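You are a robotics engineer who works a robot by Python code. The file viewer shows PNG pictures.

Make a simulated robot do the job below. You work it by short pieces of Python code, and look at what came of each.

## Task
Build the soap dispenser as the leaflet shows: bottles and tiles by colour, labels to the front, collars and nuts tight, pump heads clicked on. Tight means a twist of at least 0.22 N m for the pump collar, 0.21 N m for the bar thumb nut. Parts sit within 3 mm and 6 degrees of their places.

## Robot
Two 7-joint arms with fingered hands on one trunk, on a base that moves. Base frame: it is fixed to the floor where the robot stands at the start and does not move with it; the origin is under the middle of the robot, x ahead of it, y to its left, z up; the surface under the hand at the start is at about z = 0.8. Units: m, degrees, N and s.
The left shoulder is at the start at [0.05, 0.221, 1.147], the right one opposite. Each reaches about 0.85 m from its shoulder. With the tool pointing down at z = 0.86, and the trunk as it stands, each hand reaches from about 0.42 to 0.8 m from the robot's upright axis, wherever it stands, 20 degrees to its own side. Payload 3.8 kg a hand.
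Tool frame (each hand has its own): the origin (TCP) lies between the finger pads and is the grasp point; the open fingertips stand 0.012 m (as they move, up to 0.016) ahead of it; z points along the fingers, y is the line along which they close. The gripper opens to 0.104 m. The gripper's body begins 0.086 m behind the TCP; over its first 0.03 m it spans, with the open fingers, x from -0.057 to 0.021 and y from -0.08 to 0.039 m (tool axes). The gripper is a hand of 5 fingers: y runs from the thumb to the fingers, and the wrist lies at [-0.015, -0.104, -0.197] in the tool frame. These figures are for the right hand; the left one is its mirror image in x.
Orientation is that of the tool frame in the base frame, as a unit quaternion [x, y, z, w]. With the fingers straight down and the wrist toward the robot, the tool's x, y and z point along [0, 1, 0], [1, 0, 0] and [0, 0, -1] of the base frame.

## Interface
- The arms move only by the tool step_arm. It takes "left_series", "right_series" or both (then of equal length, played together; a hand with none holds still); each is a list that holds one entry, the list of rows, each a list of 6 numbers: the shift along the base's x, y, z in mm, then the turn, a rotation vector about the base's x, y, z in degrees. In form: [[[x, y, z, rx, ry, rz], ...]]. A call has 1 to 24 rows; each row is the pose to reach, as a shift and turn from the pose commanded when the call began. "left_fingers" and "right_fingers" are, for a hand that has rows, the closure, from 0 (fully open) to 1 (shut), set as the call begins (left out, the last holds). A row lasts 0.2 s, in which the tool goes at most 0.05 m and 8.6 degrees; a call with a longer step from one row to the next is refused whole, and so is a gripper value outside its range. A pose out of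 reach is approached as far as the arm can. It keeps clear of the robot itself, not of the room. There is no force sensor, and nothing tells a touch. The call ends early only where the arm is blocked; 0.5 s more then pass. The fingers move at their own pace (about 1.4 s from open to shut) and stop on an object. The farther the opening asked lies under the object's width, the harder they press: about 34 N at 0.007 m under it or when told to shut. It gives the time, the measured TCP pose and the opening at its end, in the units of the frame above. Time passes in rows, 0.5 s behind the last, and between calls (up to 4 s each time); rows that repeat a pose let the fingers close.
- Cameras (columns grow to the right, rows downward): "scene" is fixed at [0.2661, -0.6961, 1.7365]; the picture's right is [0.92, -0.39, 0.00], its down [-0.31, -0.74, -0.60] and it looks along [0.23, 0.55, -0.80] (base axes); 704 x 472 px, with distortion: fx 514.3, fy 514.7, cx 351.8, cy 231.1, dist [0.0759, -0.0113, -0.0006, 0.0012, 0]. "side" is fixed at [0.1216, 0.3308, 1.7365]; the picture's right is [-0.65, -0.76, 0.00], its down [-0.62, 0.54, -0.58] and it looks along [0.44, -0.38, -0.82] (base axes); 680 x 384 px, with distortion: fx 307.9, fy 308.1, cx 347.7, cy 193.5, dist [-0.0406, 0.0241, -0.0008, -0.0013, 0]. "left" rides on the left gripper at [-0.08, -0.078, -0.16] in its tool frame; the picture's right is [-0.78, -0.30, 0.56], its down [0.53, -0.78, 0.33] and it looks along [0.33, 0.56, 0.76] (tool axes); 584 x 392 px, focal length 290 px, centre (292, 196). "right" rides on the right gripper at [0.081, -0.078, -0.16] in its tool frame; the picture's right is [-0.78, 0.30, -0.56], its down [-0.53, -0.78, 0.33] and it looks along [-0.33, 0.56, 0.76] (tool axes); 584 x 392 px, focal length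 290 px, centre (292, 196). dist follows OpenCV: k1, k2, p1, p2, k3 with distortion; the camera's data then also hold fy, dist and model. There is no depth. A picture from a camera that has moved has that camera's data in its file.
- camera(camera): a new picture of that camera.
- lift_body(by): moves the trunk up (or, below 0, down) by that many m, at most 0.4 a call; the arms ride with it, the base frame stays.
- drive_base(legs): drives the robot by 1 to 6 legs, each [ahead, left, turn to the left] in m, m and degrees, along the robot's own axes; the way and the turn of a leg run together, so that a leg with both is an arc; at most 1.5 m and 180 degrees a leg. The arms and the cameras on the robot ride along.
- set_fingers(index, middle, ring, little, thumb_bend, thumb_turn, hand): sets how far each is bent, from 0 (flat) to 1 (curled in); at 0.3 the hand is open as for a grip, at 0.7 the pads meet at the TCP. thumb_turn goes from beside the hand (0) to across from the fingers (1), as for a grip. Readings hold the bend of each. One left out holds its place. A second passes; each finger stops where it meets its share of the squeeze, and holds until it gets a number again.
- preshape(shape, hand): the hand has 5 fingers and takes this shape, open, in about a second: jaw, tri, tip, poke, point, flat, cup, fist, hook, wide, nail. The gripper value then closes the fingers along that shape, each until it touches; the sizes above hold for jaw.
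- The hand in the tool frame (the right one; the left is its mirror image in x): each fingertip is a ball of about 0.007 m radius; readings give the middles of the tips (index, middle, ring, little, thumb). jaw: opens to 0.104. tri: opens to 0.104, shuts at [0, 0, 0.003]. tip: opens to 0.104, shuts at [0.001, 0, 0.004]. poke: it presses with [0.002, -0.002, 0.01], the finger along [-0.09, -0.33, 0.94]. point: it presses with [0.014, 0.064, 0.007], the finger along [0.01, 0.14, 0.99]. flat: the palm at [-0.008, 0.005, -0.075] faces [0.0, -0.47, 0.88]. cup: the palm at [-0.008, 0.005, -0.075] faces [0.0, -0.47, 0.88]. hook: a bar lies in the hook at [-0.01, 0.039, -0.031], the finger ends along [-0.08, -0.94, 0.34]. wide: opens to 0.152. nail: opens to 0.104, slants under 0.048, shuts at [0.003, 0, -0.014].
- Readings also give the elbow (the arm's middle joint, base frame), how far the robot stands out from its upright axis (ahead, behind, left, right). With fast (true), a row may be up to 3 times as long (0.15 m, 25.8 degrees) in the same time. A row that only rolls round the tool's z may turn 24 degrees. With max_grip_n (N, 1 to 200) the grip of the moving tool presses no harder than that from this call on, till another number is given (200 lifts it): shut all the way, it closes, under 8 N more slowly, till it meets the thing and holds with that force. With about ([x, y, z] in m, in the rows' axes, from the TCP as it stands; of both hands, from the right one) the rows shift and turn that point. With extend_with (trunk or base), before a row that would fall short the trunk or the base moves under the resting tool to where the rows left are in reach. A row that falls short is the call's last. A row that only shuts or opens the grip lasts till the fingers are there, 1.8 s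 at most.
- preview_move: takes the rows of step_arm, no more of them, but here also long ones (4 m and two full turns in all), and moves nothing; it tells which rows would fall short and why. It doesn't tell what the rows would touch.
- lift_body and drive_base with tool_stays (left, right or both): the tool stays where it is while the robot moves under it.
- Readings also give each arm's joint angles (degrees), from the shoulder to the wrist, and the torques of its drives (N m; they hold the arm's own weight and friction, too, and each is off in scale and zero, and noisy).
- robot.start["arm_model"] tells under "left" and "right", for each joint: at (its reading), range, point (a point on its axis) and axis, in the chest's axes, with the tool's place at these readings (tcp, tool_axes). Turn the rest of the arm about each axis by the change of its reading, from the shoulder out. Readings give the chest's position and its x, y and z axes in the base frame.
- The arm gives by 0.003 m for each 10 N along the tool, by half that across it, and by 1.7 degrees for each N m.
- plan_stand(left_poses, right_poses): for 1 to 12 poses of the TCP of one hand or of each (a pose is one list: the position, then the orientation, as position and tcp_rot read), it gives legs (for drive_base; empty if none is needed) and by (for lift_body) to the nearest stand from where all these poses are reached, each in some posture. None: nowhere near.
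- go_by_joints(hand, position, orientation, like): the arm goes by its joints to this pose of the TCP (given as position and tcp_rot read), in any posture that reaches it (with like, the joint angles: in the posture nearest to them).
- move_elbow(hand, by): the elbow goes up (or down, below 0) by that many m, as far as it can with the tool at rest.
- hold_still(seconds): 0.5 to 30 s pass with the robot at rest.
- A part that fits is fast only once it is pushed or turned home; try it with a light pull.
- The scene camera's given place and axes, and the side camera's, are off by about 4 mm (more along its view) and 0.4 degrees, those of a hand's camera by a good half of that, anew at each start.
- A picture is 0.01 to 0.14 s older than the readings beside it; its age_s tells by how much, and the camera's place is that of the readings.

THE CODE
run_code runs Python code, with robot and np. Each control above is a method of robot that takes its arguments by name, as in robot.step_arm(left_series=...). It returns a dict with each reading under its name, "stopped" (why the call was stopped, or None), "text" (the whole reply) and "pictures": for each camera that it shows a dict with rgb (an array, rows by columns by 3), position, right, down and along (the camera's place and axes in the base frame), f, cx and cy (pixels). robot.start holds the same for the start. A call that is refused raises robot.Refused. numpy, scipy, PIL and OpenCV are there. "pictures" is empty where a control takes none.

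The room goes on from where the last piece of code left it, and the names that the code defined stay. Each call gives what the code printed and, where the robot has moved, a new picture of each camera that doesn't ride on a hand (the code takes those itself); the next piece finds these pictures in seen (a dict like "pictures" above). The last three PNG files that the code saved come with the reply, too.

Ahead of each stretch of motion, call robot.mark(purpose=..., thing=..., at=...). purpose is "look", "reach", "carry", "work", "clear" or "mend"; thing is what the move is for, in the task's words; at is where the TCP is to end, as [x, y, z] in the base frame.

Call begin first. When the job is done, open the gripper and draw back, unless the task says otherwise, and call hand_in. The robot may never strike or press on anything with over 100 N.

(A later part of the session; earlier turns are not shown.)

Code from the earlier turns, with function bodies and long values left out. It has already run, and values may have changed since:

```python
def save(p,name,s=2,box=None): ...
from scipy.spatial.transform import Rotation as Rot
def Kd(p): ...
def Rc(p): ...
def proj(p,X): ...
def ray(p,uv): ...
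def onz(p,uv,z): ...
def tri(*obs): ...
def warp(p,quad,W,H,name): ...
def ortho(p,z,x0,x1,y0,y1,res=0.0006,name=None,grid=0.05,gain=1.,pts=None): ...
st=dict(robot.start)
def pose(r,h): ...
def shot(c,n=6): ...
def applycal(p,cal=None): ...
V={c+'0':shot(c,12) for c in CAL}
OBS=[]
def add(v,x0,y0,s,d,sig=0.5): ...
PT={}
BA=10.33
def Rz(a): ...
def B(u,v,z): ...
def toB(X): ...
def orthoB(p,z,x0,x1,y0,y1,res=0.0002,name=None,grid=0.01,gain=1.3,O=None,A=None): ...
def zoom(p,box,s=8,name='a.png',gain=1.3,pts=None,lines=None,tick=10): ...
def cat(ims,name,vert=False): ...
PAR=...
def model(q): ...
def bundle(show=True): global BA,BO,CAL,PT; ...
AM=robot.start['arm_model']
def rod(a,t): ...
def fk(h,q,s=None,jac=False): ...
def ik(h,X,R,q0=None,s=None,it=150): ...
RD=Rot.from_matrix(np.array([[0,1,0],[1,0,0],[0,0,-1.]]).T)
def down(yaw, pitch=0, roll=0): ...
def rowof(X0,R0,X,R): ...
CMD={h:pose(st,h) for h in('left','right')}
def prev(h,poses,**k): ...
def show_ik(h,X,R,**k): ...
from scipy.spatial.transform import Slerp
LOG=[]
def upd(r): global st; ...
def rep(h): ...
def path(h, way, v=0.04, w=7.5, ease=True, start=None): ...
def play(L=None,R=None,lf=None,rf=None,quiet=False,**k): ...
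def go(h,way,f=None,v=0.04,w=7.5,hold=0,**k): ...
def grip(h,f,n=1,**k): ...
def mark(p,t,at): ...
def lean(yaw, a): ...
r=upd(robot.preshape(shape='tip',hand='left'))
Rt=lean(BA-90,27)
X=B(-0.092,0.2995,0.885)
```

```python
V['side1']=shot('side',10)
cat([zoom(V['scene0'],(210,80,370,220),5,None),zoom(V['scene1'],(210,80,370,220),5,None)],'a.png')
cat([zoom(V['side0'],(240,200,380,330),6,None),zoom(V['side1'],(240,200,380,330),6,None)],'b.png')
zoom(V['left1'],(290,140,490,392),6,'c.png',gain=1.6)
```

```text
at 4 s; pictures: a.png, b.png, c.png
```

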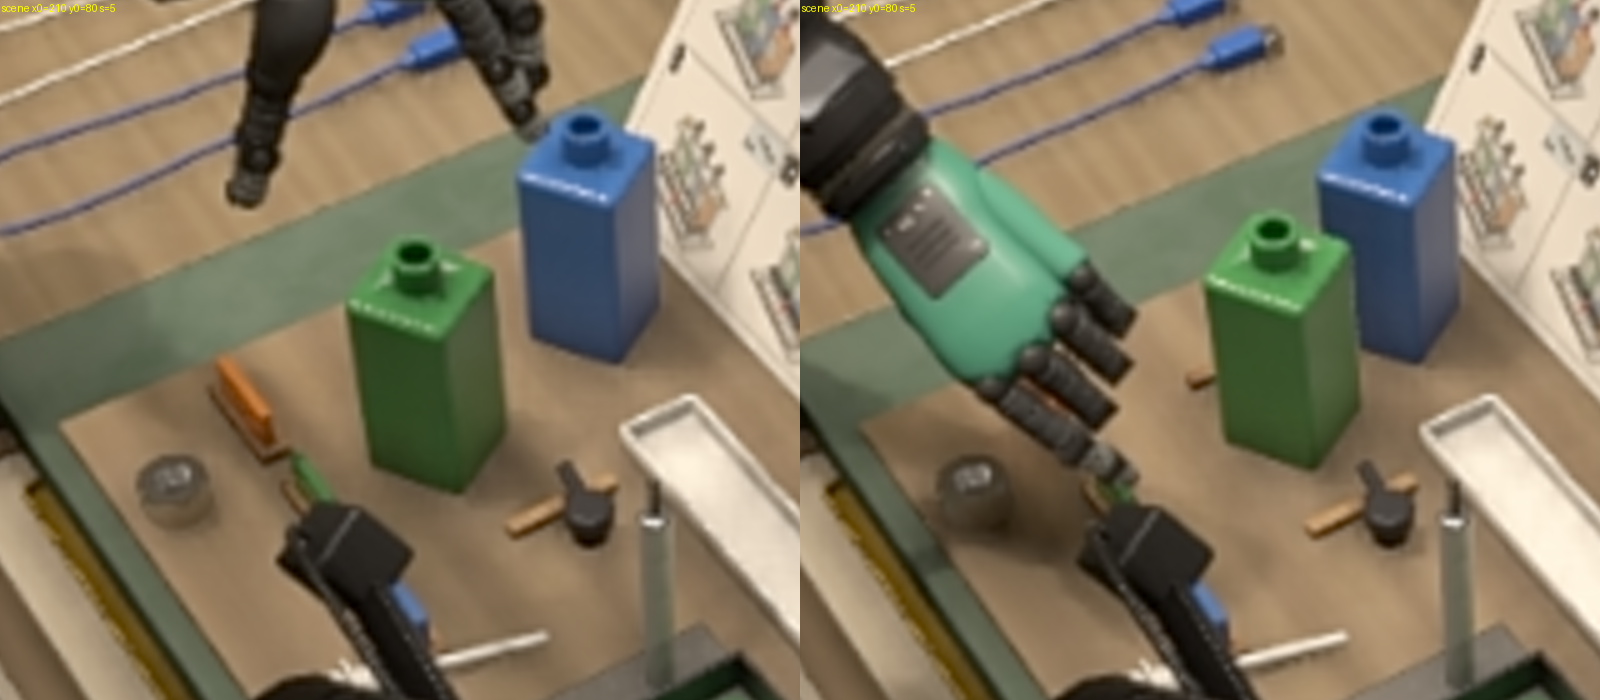

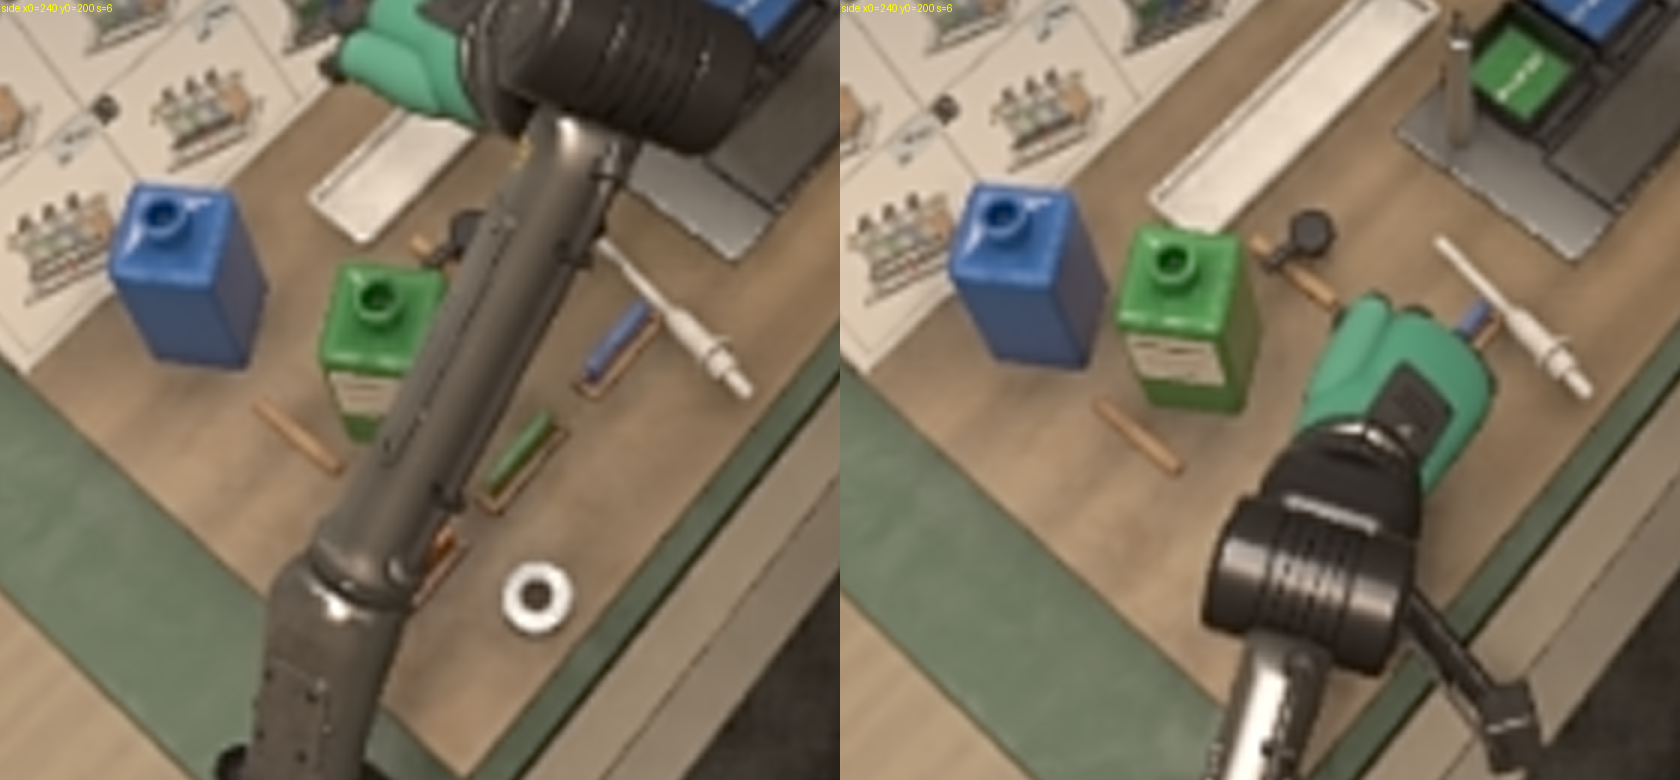

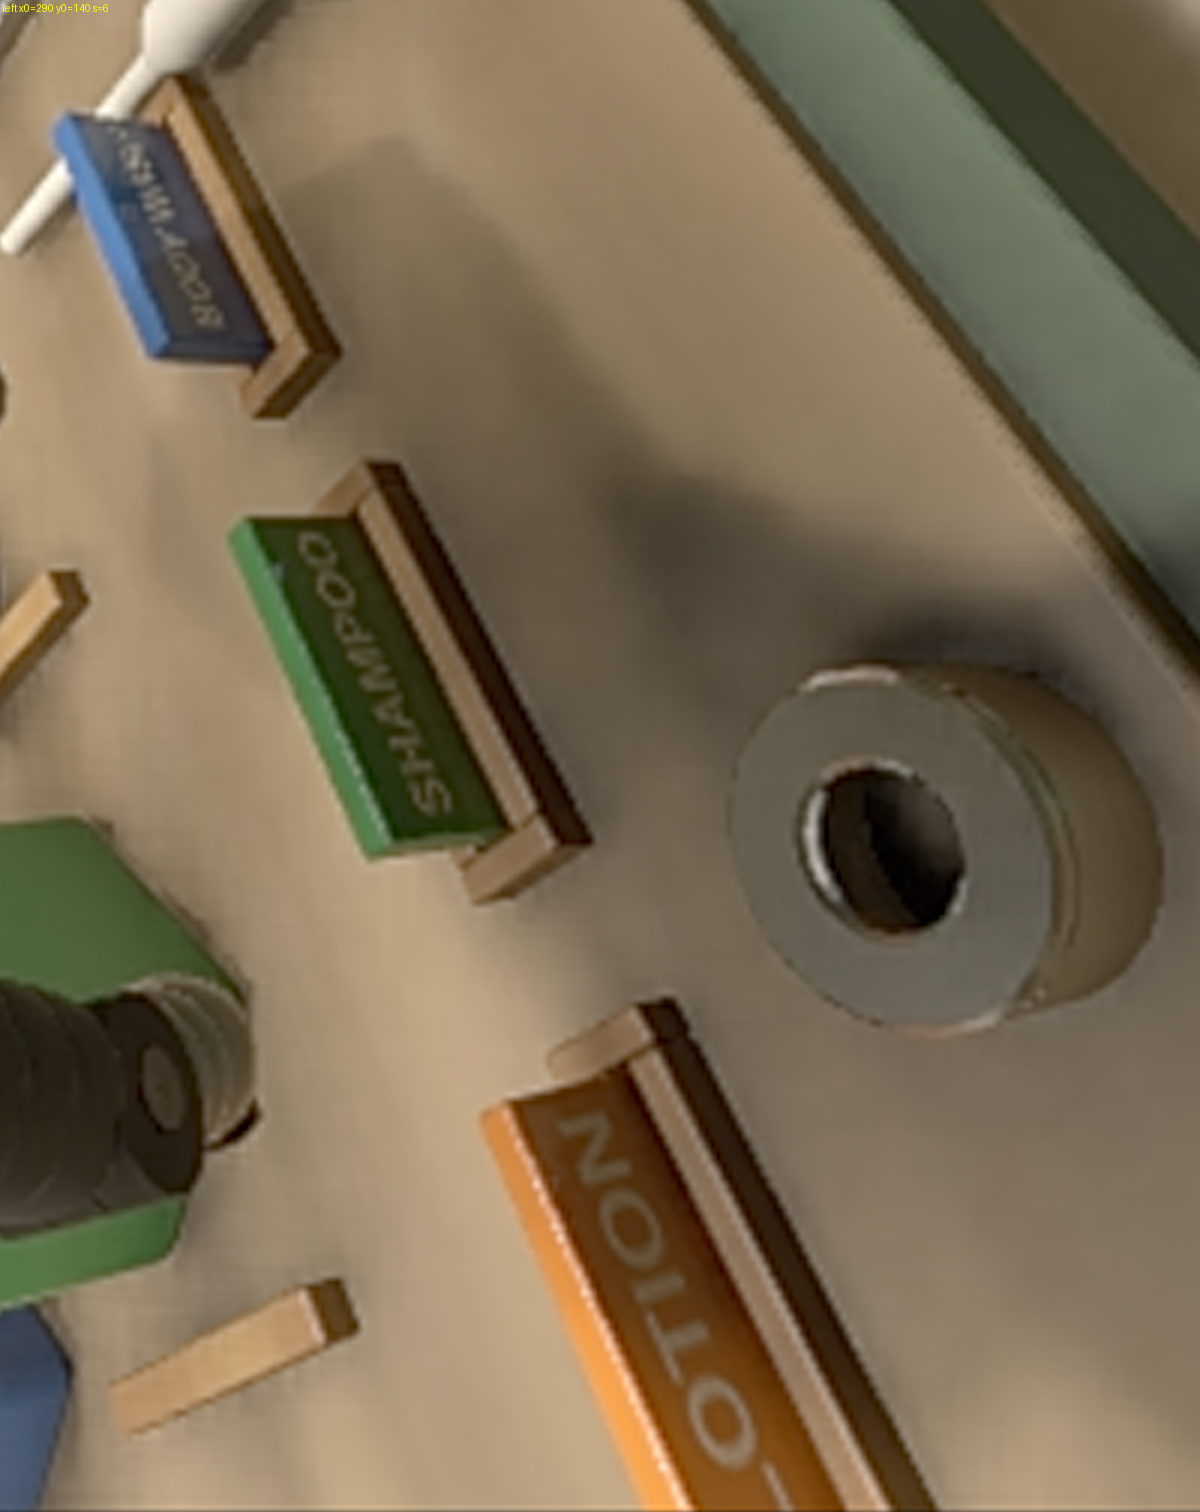

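```python
zoom(V['left1'],(140,0,330,200),8,'a.png',gain=2.2)
zoom(V['side1'],(320,140,420,250),12,'b.png',gain=2)
```

```text
at 4 s; pictures: a.png, b.png
```

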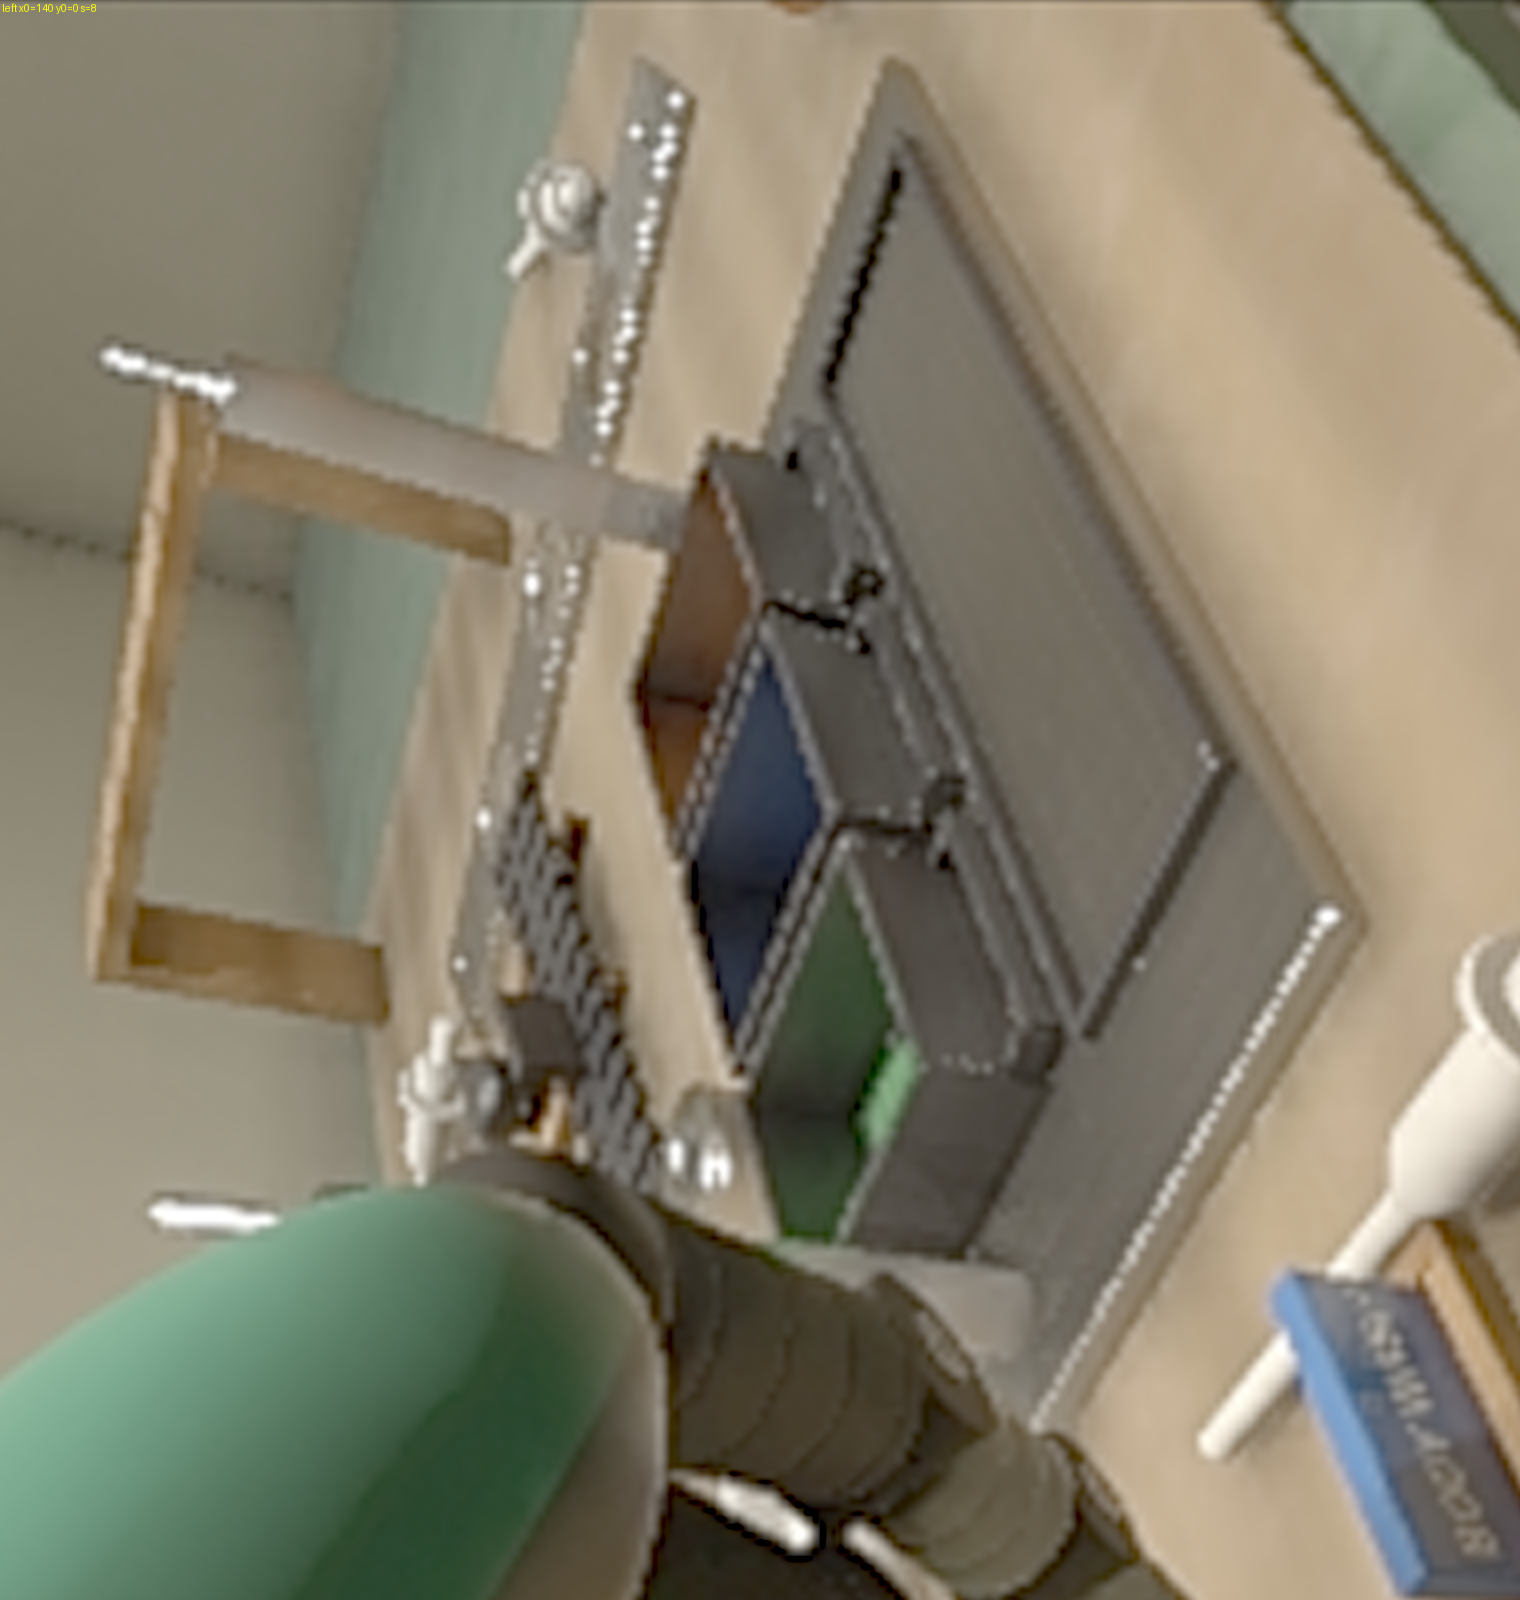

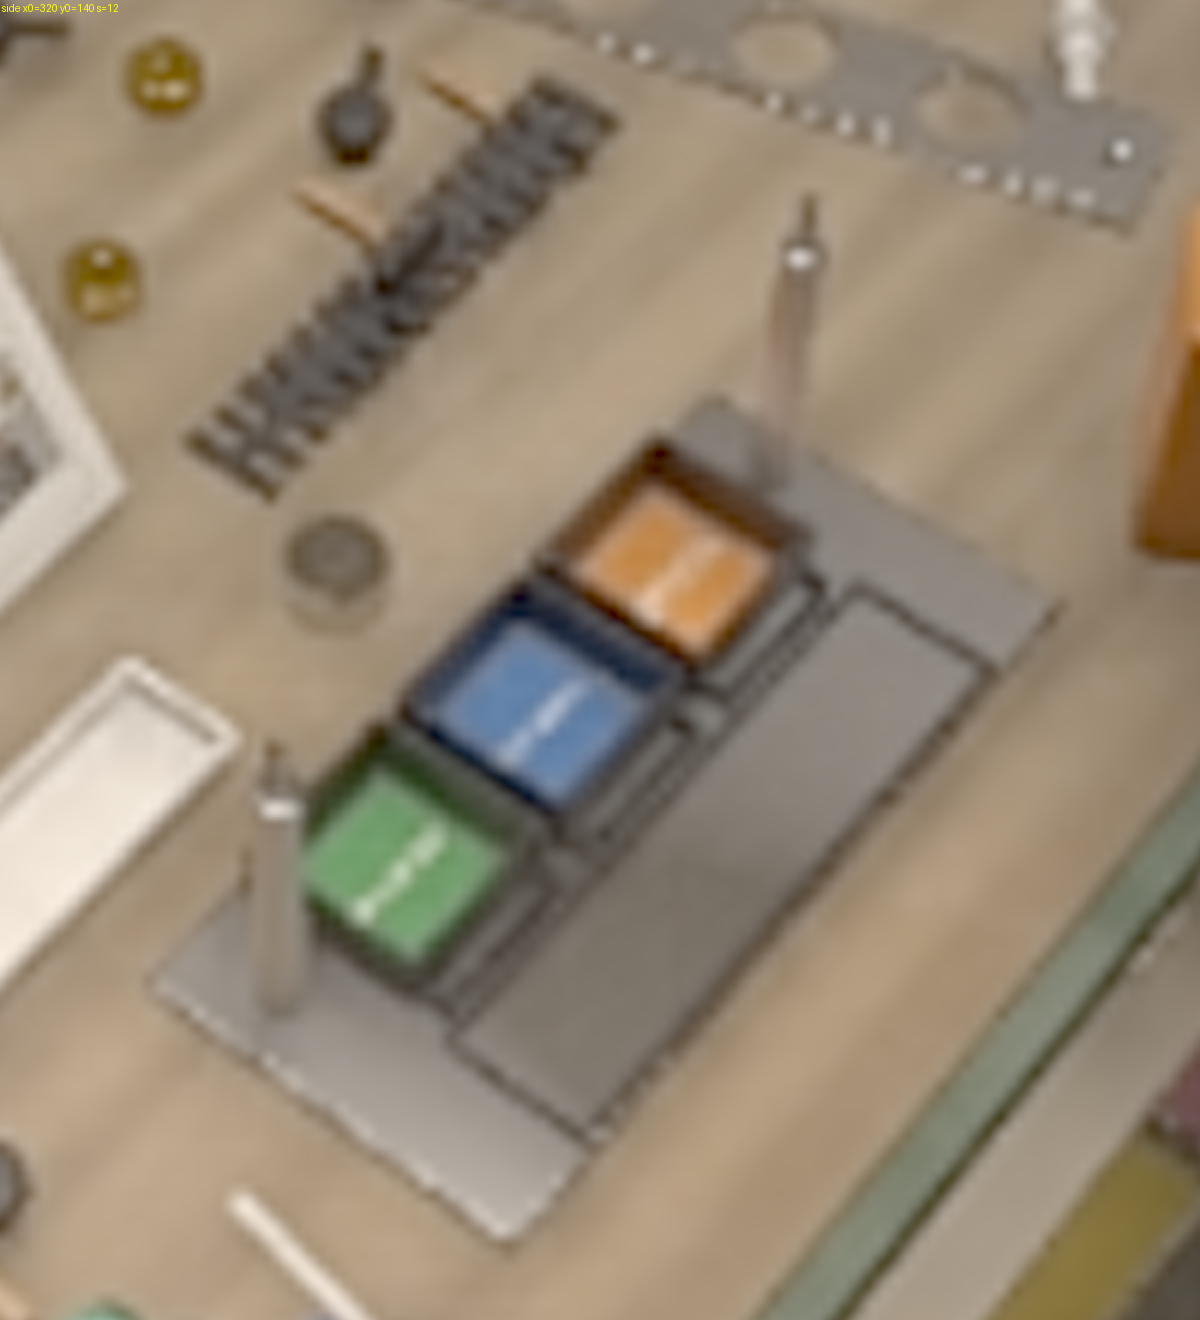

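```python
add('left1',290,140,6,dict(tbR=(60,123),tbL=(158,350),tgR=(237,529),tgL=(381,849),toR=(494,1109),col3=(885,848),p1tip=(10,243),hgNR=(370,461),hgNL=(559,845),hgFL=(477,903),hbNR=(168,76),hbNL=(320,353),hbFL=(255,415),hoNR=(636,1003),hoFR=(547,1060)))
add('left0',305,265,10,dict(hgNR=(1037,645),hgNL=(662,907),hbNR=(1583,260),hbNL=(1173,556),hbFL=(1073,426),hoNR=(535,990),hoFR=(465,862)))
add('left1',140,0,8,dict(studR=(103,355),studL=(152,1211),shR=(220,388),plNL=(1335,908),plNR=(893,58),frNL=(1220,757),frFL=(1080,1028),frNR=(905,135),oNR=(714,440),oFR=(632,690),gNL=(920,1057),gNR=(843,840),gFR=(742,1095),bNR=(765,622),sgL=(1043,1020)),0.7)
add('side1',320,140,12,dict(studR=(811,196),shR=(804,252),studL=(272,744),shL=(277,799),plFL=(147,982),oFR=(660,435),gFR=(381,722),trFR=(130,659),trNR=(238,737),p1tip=(238,1199),grFL=(183,439),grNL=(270,502),col1=(336,557)))
add('side0',295-70,240,12,dict(col3=(1254,712)))
add('scene0',210,80,5,dict(col3=(173,479)))
bundle()
def tips(h,s=None):
    s=s or st; X,R=pose(s,h); return X+R.apply(np.array(s[h+'_fingertips']))
zoom(V['left1'],(130,0,490,392),4,'a.png',pts=[PT[k] for k in PT]+list(model(PAR).values())+list(tips('left')),gain=1.8)
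```

```text
scene [-1.4 -1.   2.7] [-0.29  0.14 -0.12]
side [ 0.2 -0.4  1.5] [-0.03  0.27  0.09]
left [ 1.9 -1.7  2.4] [-0.01  0.07  0.08]
right [ 0.1  1.2 -4.8] [0.17 0.07 0.05]
left0 rms 0.32 [('gFL', [-1.1, 0.9]), ('gNR', [0.5, -1.5])]
right0 rms 0.50 [('gNR', [-0.2, -1.9]), ('bNR', [-0.7, -1.3]), ('oNL', [0.3, -1.2])]
scene0 rms 0.27 []
side0 rms 0.27 []
left1 rms 0.36 []
side1 rms 0.25 []
{'bx': 0.5514, 'by': -0.1161, 'ba': 10.2444, 'zp': 0.814, 'zw': 0.8384, 'zs': 0.8221, 'zf': 0.8187, 'zsh': 0.9248, 'zst': 0.9476, 'pitch': 0.0677, 'hw': 0.0301, 'post': 0.1203, 'plF': 0.035, 'plN': -0.097, 'plW': 0.1392, 'frF': -0.0452, 'frN': -0.095, 'frW': 0.1029, 'sN': -0.0398, 'sW': 0.0273}
barF [ 0.8171 -0.3271  0.8149] [ 0.224  -0.2548]
barN [ 0.596  -0.4203  0.8131] [-0.0102 -0.3073]
bneck [0.5904 0.2395 0.9367] [0.1016 0.3431]
col1 [ 0.6324 -0.1067  0.8284] [ 0.0814 -0.0052]
col3 [0.3581 0.2016 0.8256] [-0.1338  0.3471]
gneck [0.4867 0.1856 0.9366] [-0.01    0.3084]
grFL [ 0.7076 -0.1076  0.812 ] [ 0.1552 -0.0194]
grNL [ 0.6741 -0.1141  0.8109] [ 0.1211 -0.0199]
hbFL [0.4368 0.1157 0.8144] [-0.0715  0.2485]
hbNL [0.4204 0.1132 0.8132] [-0.0882  0.249 ]
hbNR [0.4312 0.0555 0.8159] [-0.0878  0.1903]
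hgNL [0.4066 0.1896 0.8149] [-0.0882  0.3266]
hgNR [0.4172 0.1325 0.8139] [-0.0879  0.2685]
hoFR [0.4193 0.2124 0.8155] [-0.0715  0.3468]
hoNR [0.4032 0.209  0.8153] [-0.088   0.3463]
leaf [ 0.7058 -0.0812  0.8116] [0.1582 0.0069]
nut1 [ 0.7724 -0.1264  0.8249] [ 0.2156 -0.0494]
nut2 [ 0.8309 -0.1986  0.8229] [ 0.2603 -0.1308]
oneck [ 0.477  -0.3386  0.9376] [-0.1128 -0.2057]
p1tip [0.4922 0.0505 0.8111] [-0.0287  0.1745]
rk1 [ 0.9048 -0.4285  0.9071] [ 0.2921 -0.3703]
rk2 [ 0.8458 -0.4392  0.9071] [ 0.2322 -0.3703]
rk3 [ 0.7861 -0.4501  0.9068] [ 0.1715 -0.3704]
tbL [0.43   0.109  0.8355] [-0.0795  0.2431]
tbR [0.4382 0.0626 0.8352] [-0.0797  0.196 ]
tgL [0.4161 0.1857 0.835 ] [-0.0795  0.3211]
tgR [0.4245 0.1396 0.8351] [-0.0794  0.2742]
toL [0.4024 0.2648 0.833 ] [-0.0789  0.4014]
toR [0.41   0.2162 0.8356] [-0.08    0.3521]
trFL [0.6115 0.1594 0.822 ] [0.1081 0.2604]
trFR [ 0.6456 -0.0356  0.8232] [0.107  0.0625]
trNL [0.5713 0.1514 0.8228] [0.0672 0.2598]
trNR [ 0.6053 -0.0428  0.8211] [0.0661 0.0626]
at 4 s; pictures: a.png
```

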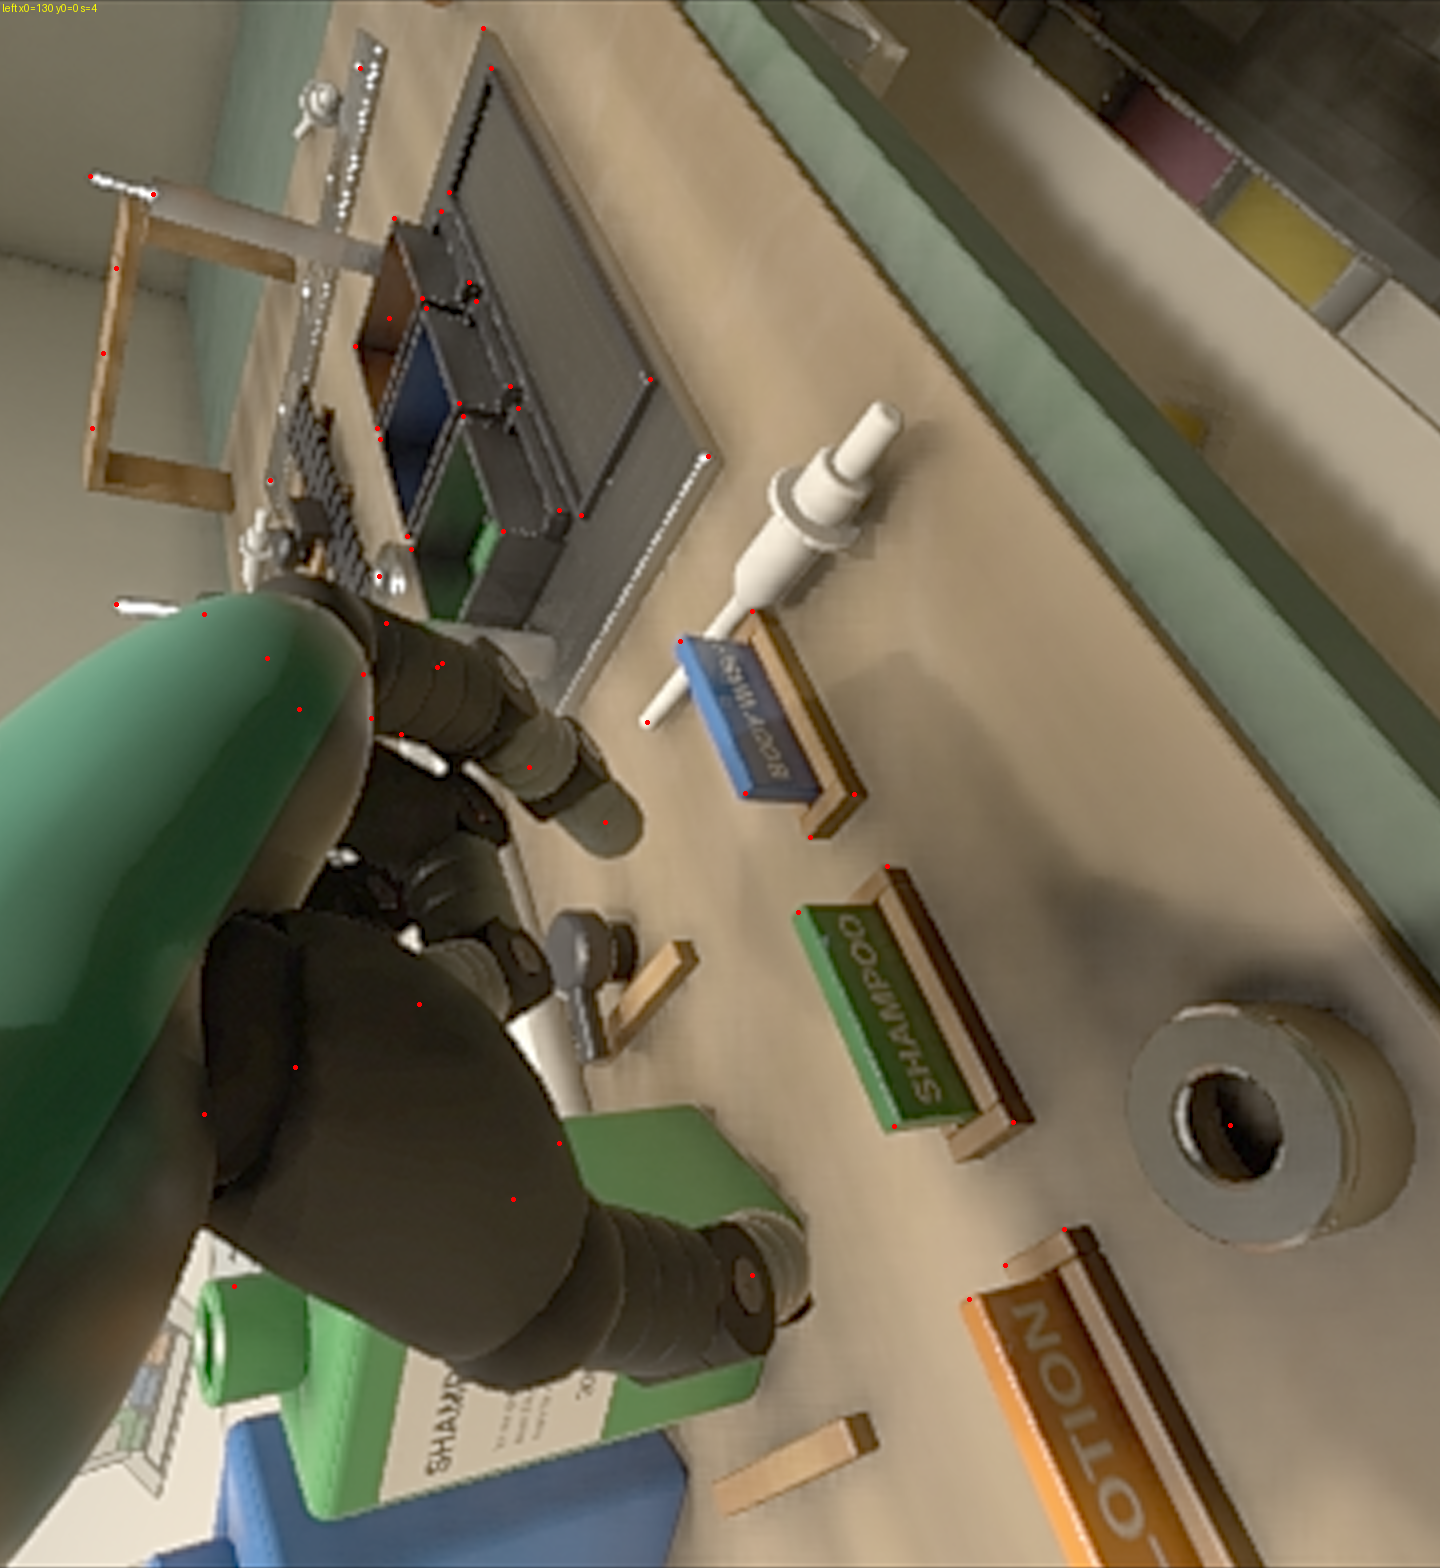

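```python
ZT=0.809
def ballpose(Xb,R,dz=0.0035): return np.asarray(Xb)-R.apply([0,0,dz])
Rt=lean(BA-90,27)
Xg=ballpose(B(-0.0795,0.2977,0.8305),Rt)
go('left',[(Xg+[0,0,0.02],Rt),(Xg,Rt)],f=0.40,v=0.025)
print(toB(tips('left'))[[0,4]])
p=shot('left',6); zoom(p,(230,130,450,392),5,'a.png',gain=1.8,pts=tips('left')[[0,4]])
```

```text
left t 5.0 B [-83.6 298.2 832.7] err [-2.6  0.1 -0.9] [ 0.2 -0.   0.1] open 0.0607 q [29.0, 73.7, -44.2, 133.0, 58.3, -40.3, -33.2] tq [8.58, 5.87, 6.5, 3.38, -0.07, 1.02, 0.13]
[[-0.0821  0.2596  0.8288]
 [-0.0831  0.3373  0.8303]]
at 5 s; pictures: scene, side, a.png
```

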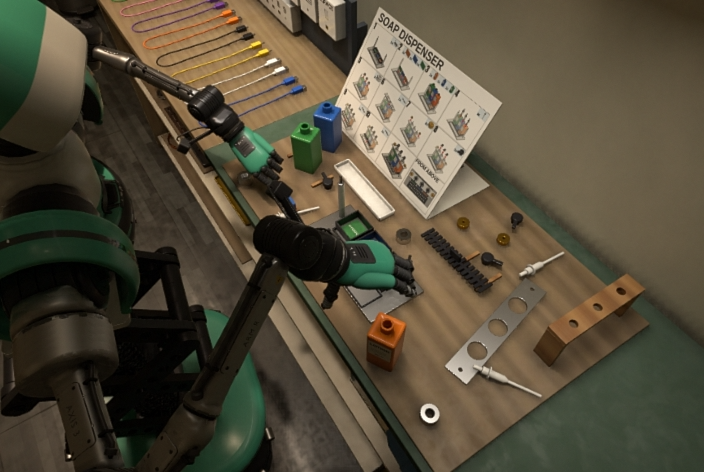

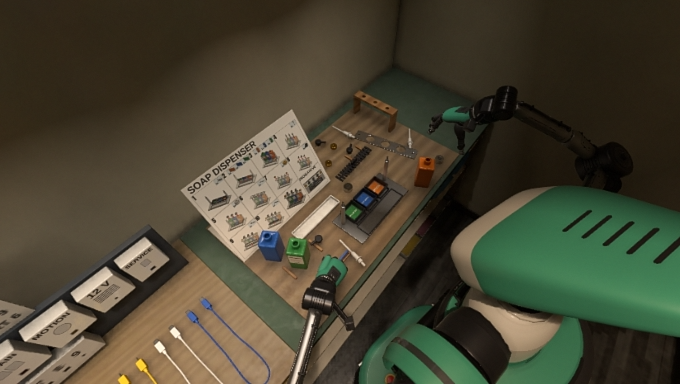

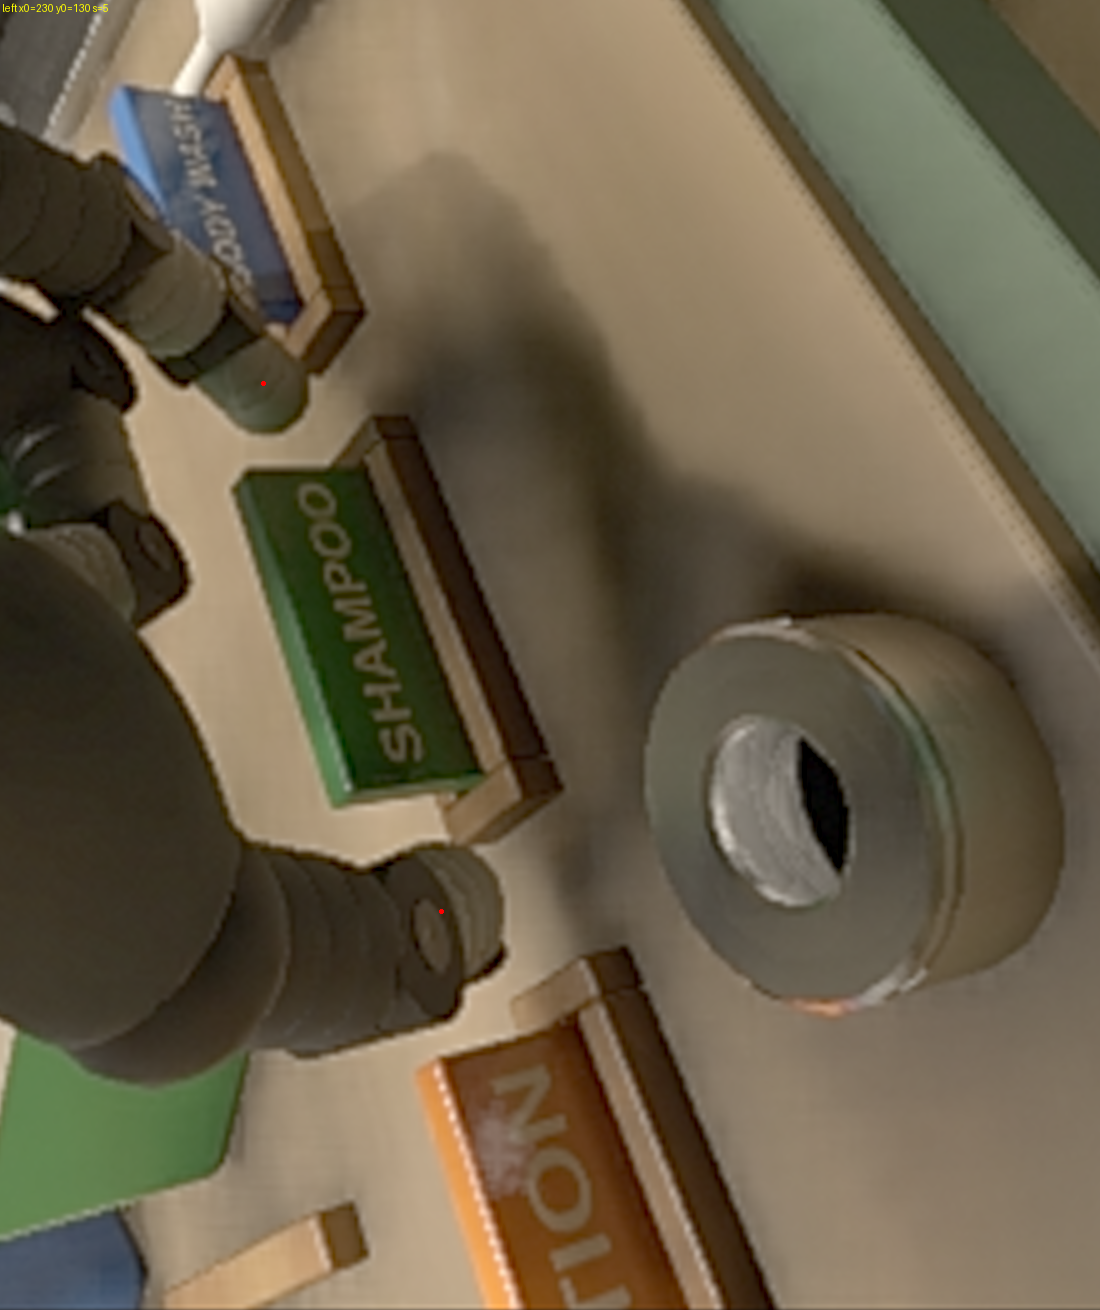

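```python
V['left2']=p
add('left2',230,130,5,dict(tgR=(238,480),tgL=(343,798),toR=(428,1064),tbR=(116,94),hgNR=(378,417),hgNL=(512,757),hgFL=(454,845),hbNR=(230,56),hbNL=(330,279),hoNR=(580,957),hoFR=(516,1030),col3=(780,810)),0.6)
bundle(False)
for k in ['tgL','tgR','tbL','tbR','toL','toR','col3']: print(k,toB(PT[k]))
print(proj(V['left2'],tips('left')[0])*5-np.array([230,130])*5)
orthoB(V['left0'],PAR['zs'],-0.06,0.0,-0.05,0.11,res=0.0001,name='a.png',gain=1.8,grid=0.005)
orthoB(V['left0'],PAR['zp'],-0.06,0.0,-0.05,0.11,res=0.0001,name='b.png',gain=1.8,grid=0.005)
```

```text
scene [-1.6 -1.3  4.4] [-0.31  0.15 -0.12]
side [ 0.2 -0.5  2.6] [-0.02  0.28  0.09]
left [ 1.7 -1.7  2.6] [-0.02  0.08  0.07]
right [-0.4  0.8 -5. ] [0.16 0.09 0.05]
left0 rms 0.34 [('gFL', [-1.1, 0.9]), ('gNR', [0.5, -1.5])]
right0 rms 0.50 [('gNR', [-0.2, -1.9]), ('bNR', [-0.7, -1.3]), ('oNL', [0.3, -1.2])]
scene0 rms 0.27 []
side0 rms 0.27 []
left1 rms 0.49 [('hgNL', [-1.0, -1.5]), ('hbNL', [-1.0, -1.2])]
side1 rms 0.25 []
left2 rms 1.69 [('hgNL', [0.9, 5.3]), ('hbNL', [0.9, 4.8]), ('hoFR', [-0.5, -3.7])]
{'bx': 0.5511, 'by': -0.1155, 'ba': 10.2445, 'zp': 0.8149, 'zw': 0.8392, 'zs': 0.823, 'zf': 0.8196, 'zsh': 0.9254, 'zst': 0.9482, 'pitch': 0.0676, 'hw': 0.0301, 'post': 0.12, 'plF': 0.0349, 'plN': -0.0968, 'plW': 0.1389, 'frF': -0.0451, 'frN': -0.0948, 'frW': 0.1027, 'sN': -0.0397, 'sW': 0.0273}
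tgL [-0.0793  0.3204  0.8358]
tgR [-0.0791  0.2737  0.836 ]
tbL [-0.0793  0.2426  0.8364]
tbR [-0.0795  0.1956  0.836 ]
toL [-0.0788  0.4003  0.8342]
toR [-0.0799  0.3512  0.8364]
col3 [-0.1336  0.3464  0.827 ]
[265.0197 383.6262]
at 5 s; pictures: a.png, b.png
```

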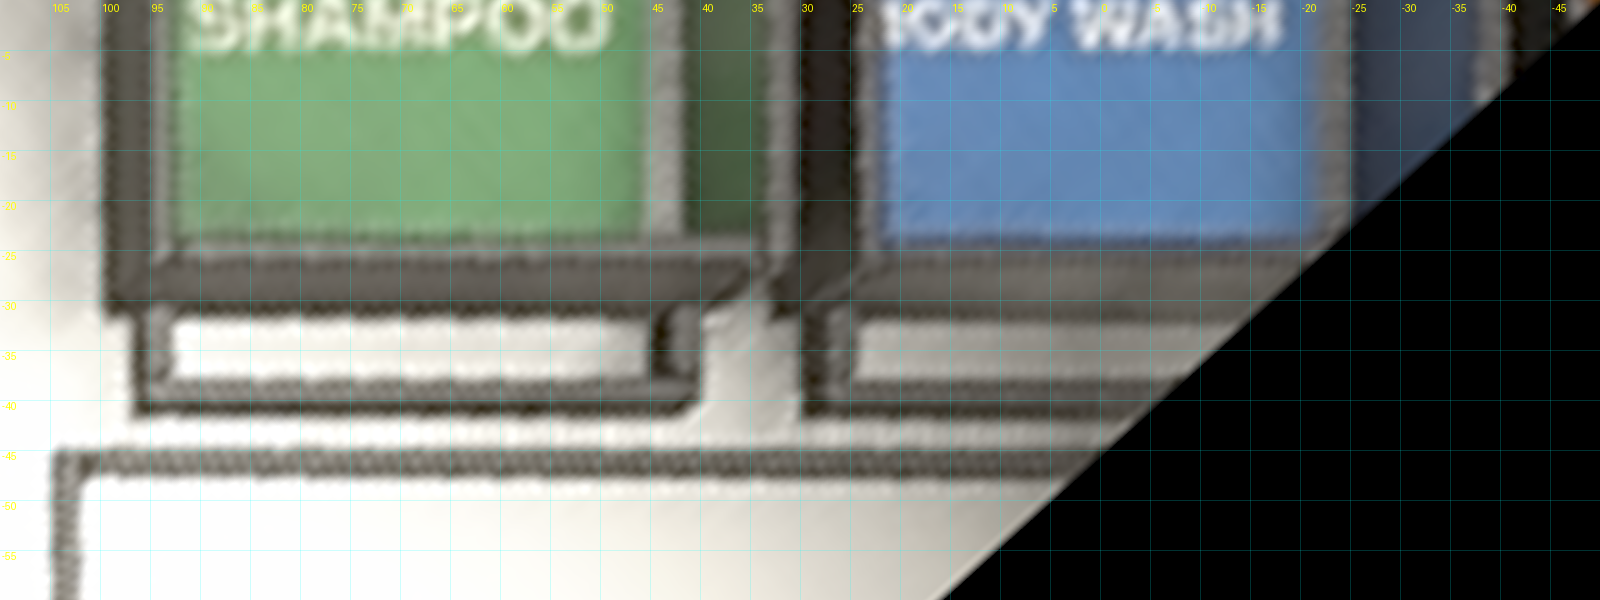

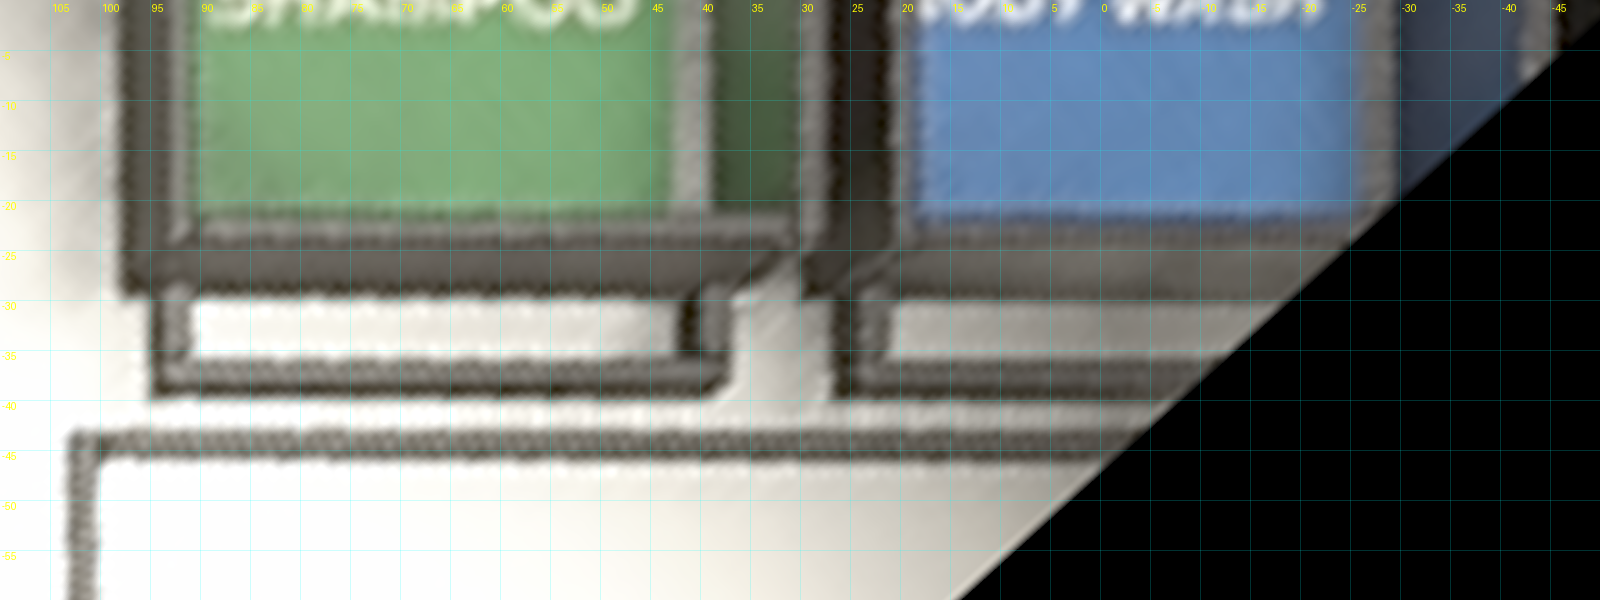

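```python
OBS[:]=[o for o in OBS if not(o[0]=='left2' and o[1] in('hgNL','hbNL','hoFR'))]
bundle(False)
for k in ['tgL','tgR','tbL','tbR','toL','toR','col3']: print(k,toB(PT[k]))
def rezero(h,rot=True):
    X,R=pose(st,h); CMD[h]=(X,R if rot else CMD[h][1])
def closure(w): return float(np.clip(1-w/0.1038,0,1))
c=(PT['tgL']+PT['tgR'])/2
Xg=ballpose(c+Rz(BA).apply([-0.0003,0,-0.0045]),Rt)
rezero('left',False)
go('left',[(Xg,Rt)])
grip('left',1.0,max_grip_n=9)
print(toB(tips('left'))[[0,4]])
p=shot('left',6); zoom(p,(230,130,450,392),5,'a.png',gain=1.8,pts=tips('left')[[0,4]])
```

```text
scene [-1.5 -1.2  3.7] [-0.31  0.14 -0.13]
side [ 0.3 -0.6  2.3] [-0.02  0.28  0.09]
left [ 1.8 -1.8  2.4] [-0.01  0.09  0.06]
right [-0.2  0.9 -4.9] [0.17 0.08 0.05]
left0 rms 0.33 [('gFL', [-1.1, 0.9]), ('gNR', [0.6, -1.5])]
right0 rms 0.50 [('gNR', [-0.2, -1.9]), ('bNR', [-0.7, -1.3]), ('oNL', [0.3, -1.2])]
scene0 rms 0.27 []
side0 rms 0.27 []
left1 rms 0.36 []
side1 rms 0.25 []
left2 rms 0.22 []
{'bx': 0.5513, 'by': -0.1158, 'ba': 10.2392, 'zp': 0.8146, 'zw': 0.839, 'zs': 0.8227, 'zf': 0.8193, 'zsh': 0.9253, 'zst': 0.9481, 'pitch': 0.0676, 'hw': 0.0301, 'post': 0.1201, 'plF': 0.0349, 'plN': -0.0968, 'plW': 0.139, 'frF': -0.0451, 'frN': -0.0949, 'frW': 0.1027, 'sN': -0.0397, 'sW': 0.0273}
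tgL [-0.0794  0.3206  0.8356]
tgR [-0.0792  0.2739  0.8358]
tbL [-0.0793  0.2428  0.8361]
tbR [-0.0796  0.1957  0.8358]
toL [-0.0788  0.4008  0.8338]
toR [-0.08    0.3515  0.8362]
col3 [-0.1338  0.3466  0.8268]
left t 5.7 B [-79.8 295.4 835.2] err [ 1.7 -1.6  0.8] [ 0.2 -0.   0.1] open 0.0607 q [29.7, 73.0, -44.1, 132.5, 59.0, -41.2, -33.7] tq [9.22, 5.11, 6.65, 2.65, 0.11, 0.83, 0.05]
left t 7.2 B [-79.7 295.5 835.3] err [ 1.8 -1.5  0.9] [ 0.2 -0.   0.1] open 0.0424 q [29.7, 73.0, -44.1, 132.5, 59.0, -41.1, -33.7] tq [8.79, 5.71, 6.51, 2.67, 0.01, 1.02, 0.08]
[[-0.0781  0.2682  0.8317]
 [-0.0786  0.3269  0.8327]]
at 7 s; pictures: scene, side, a.png
```

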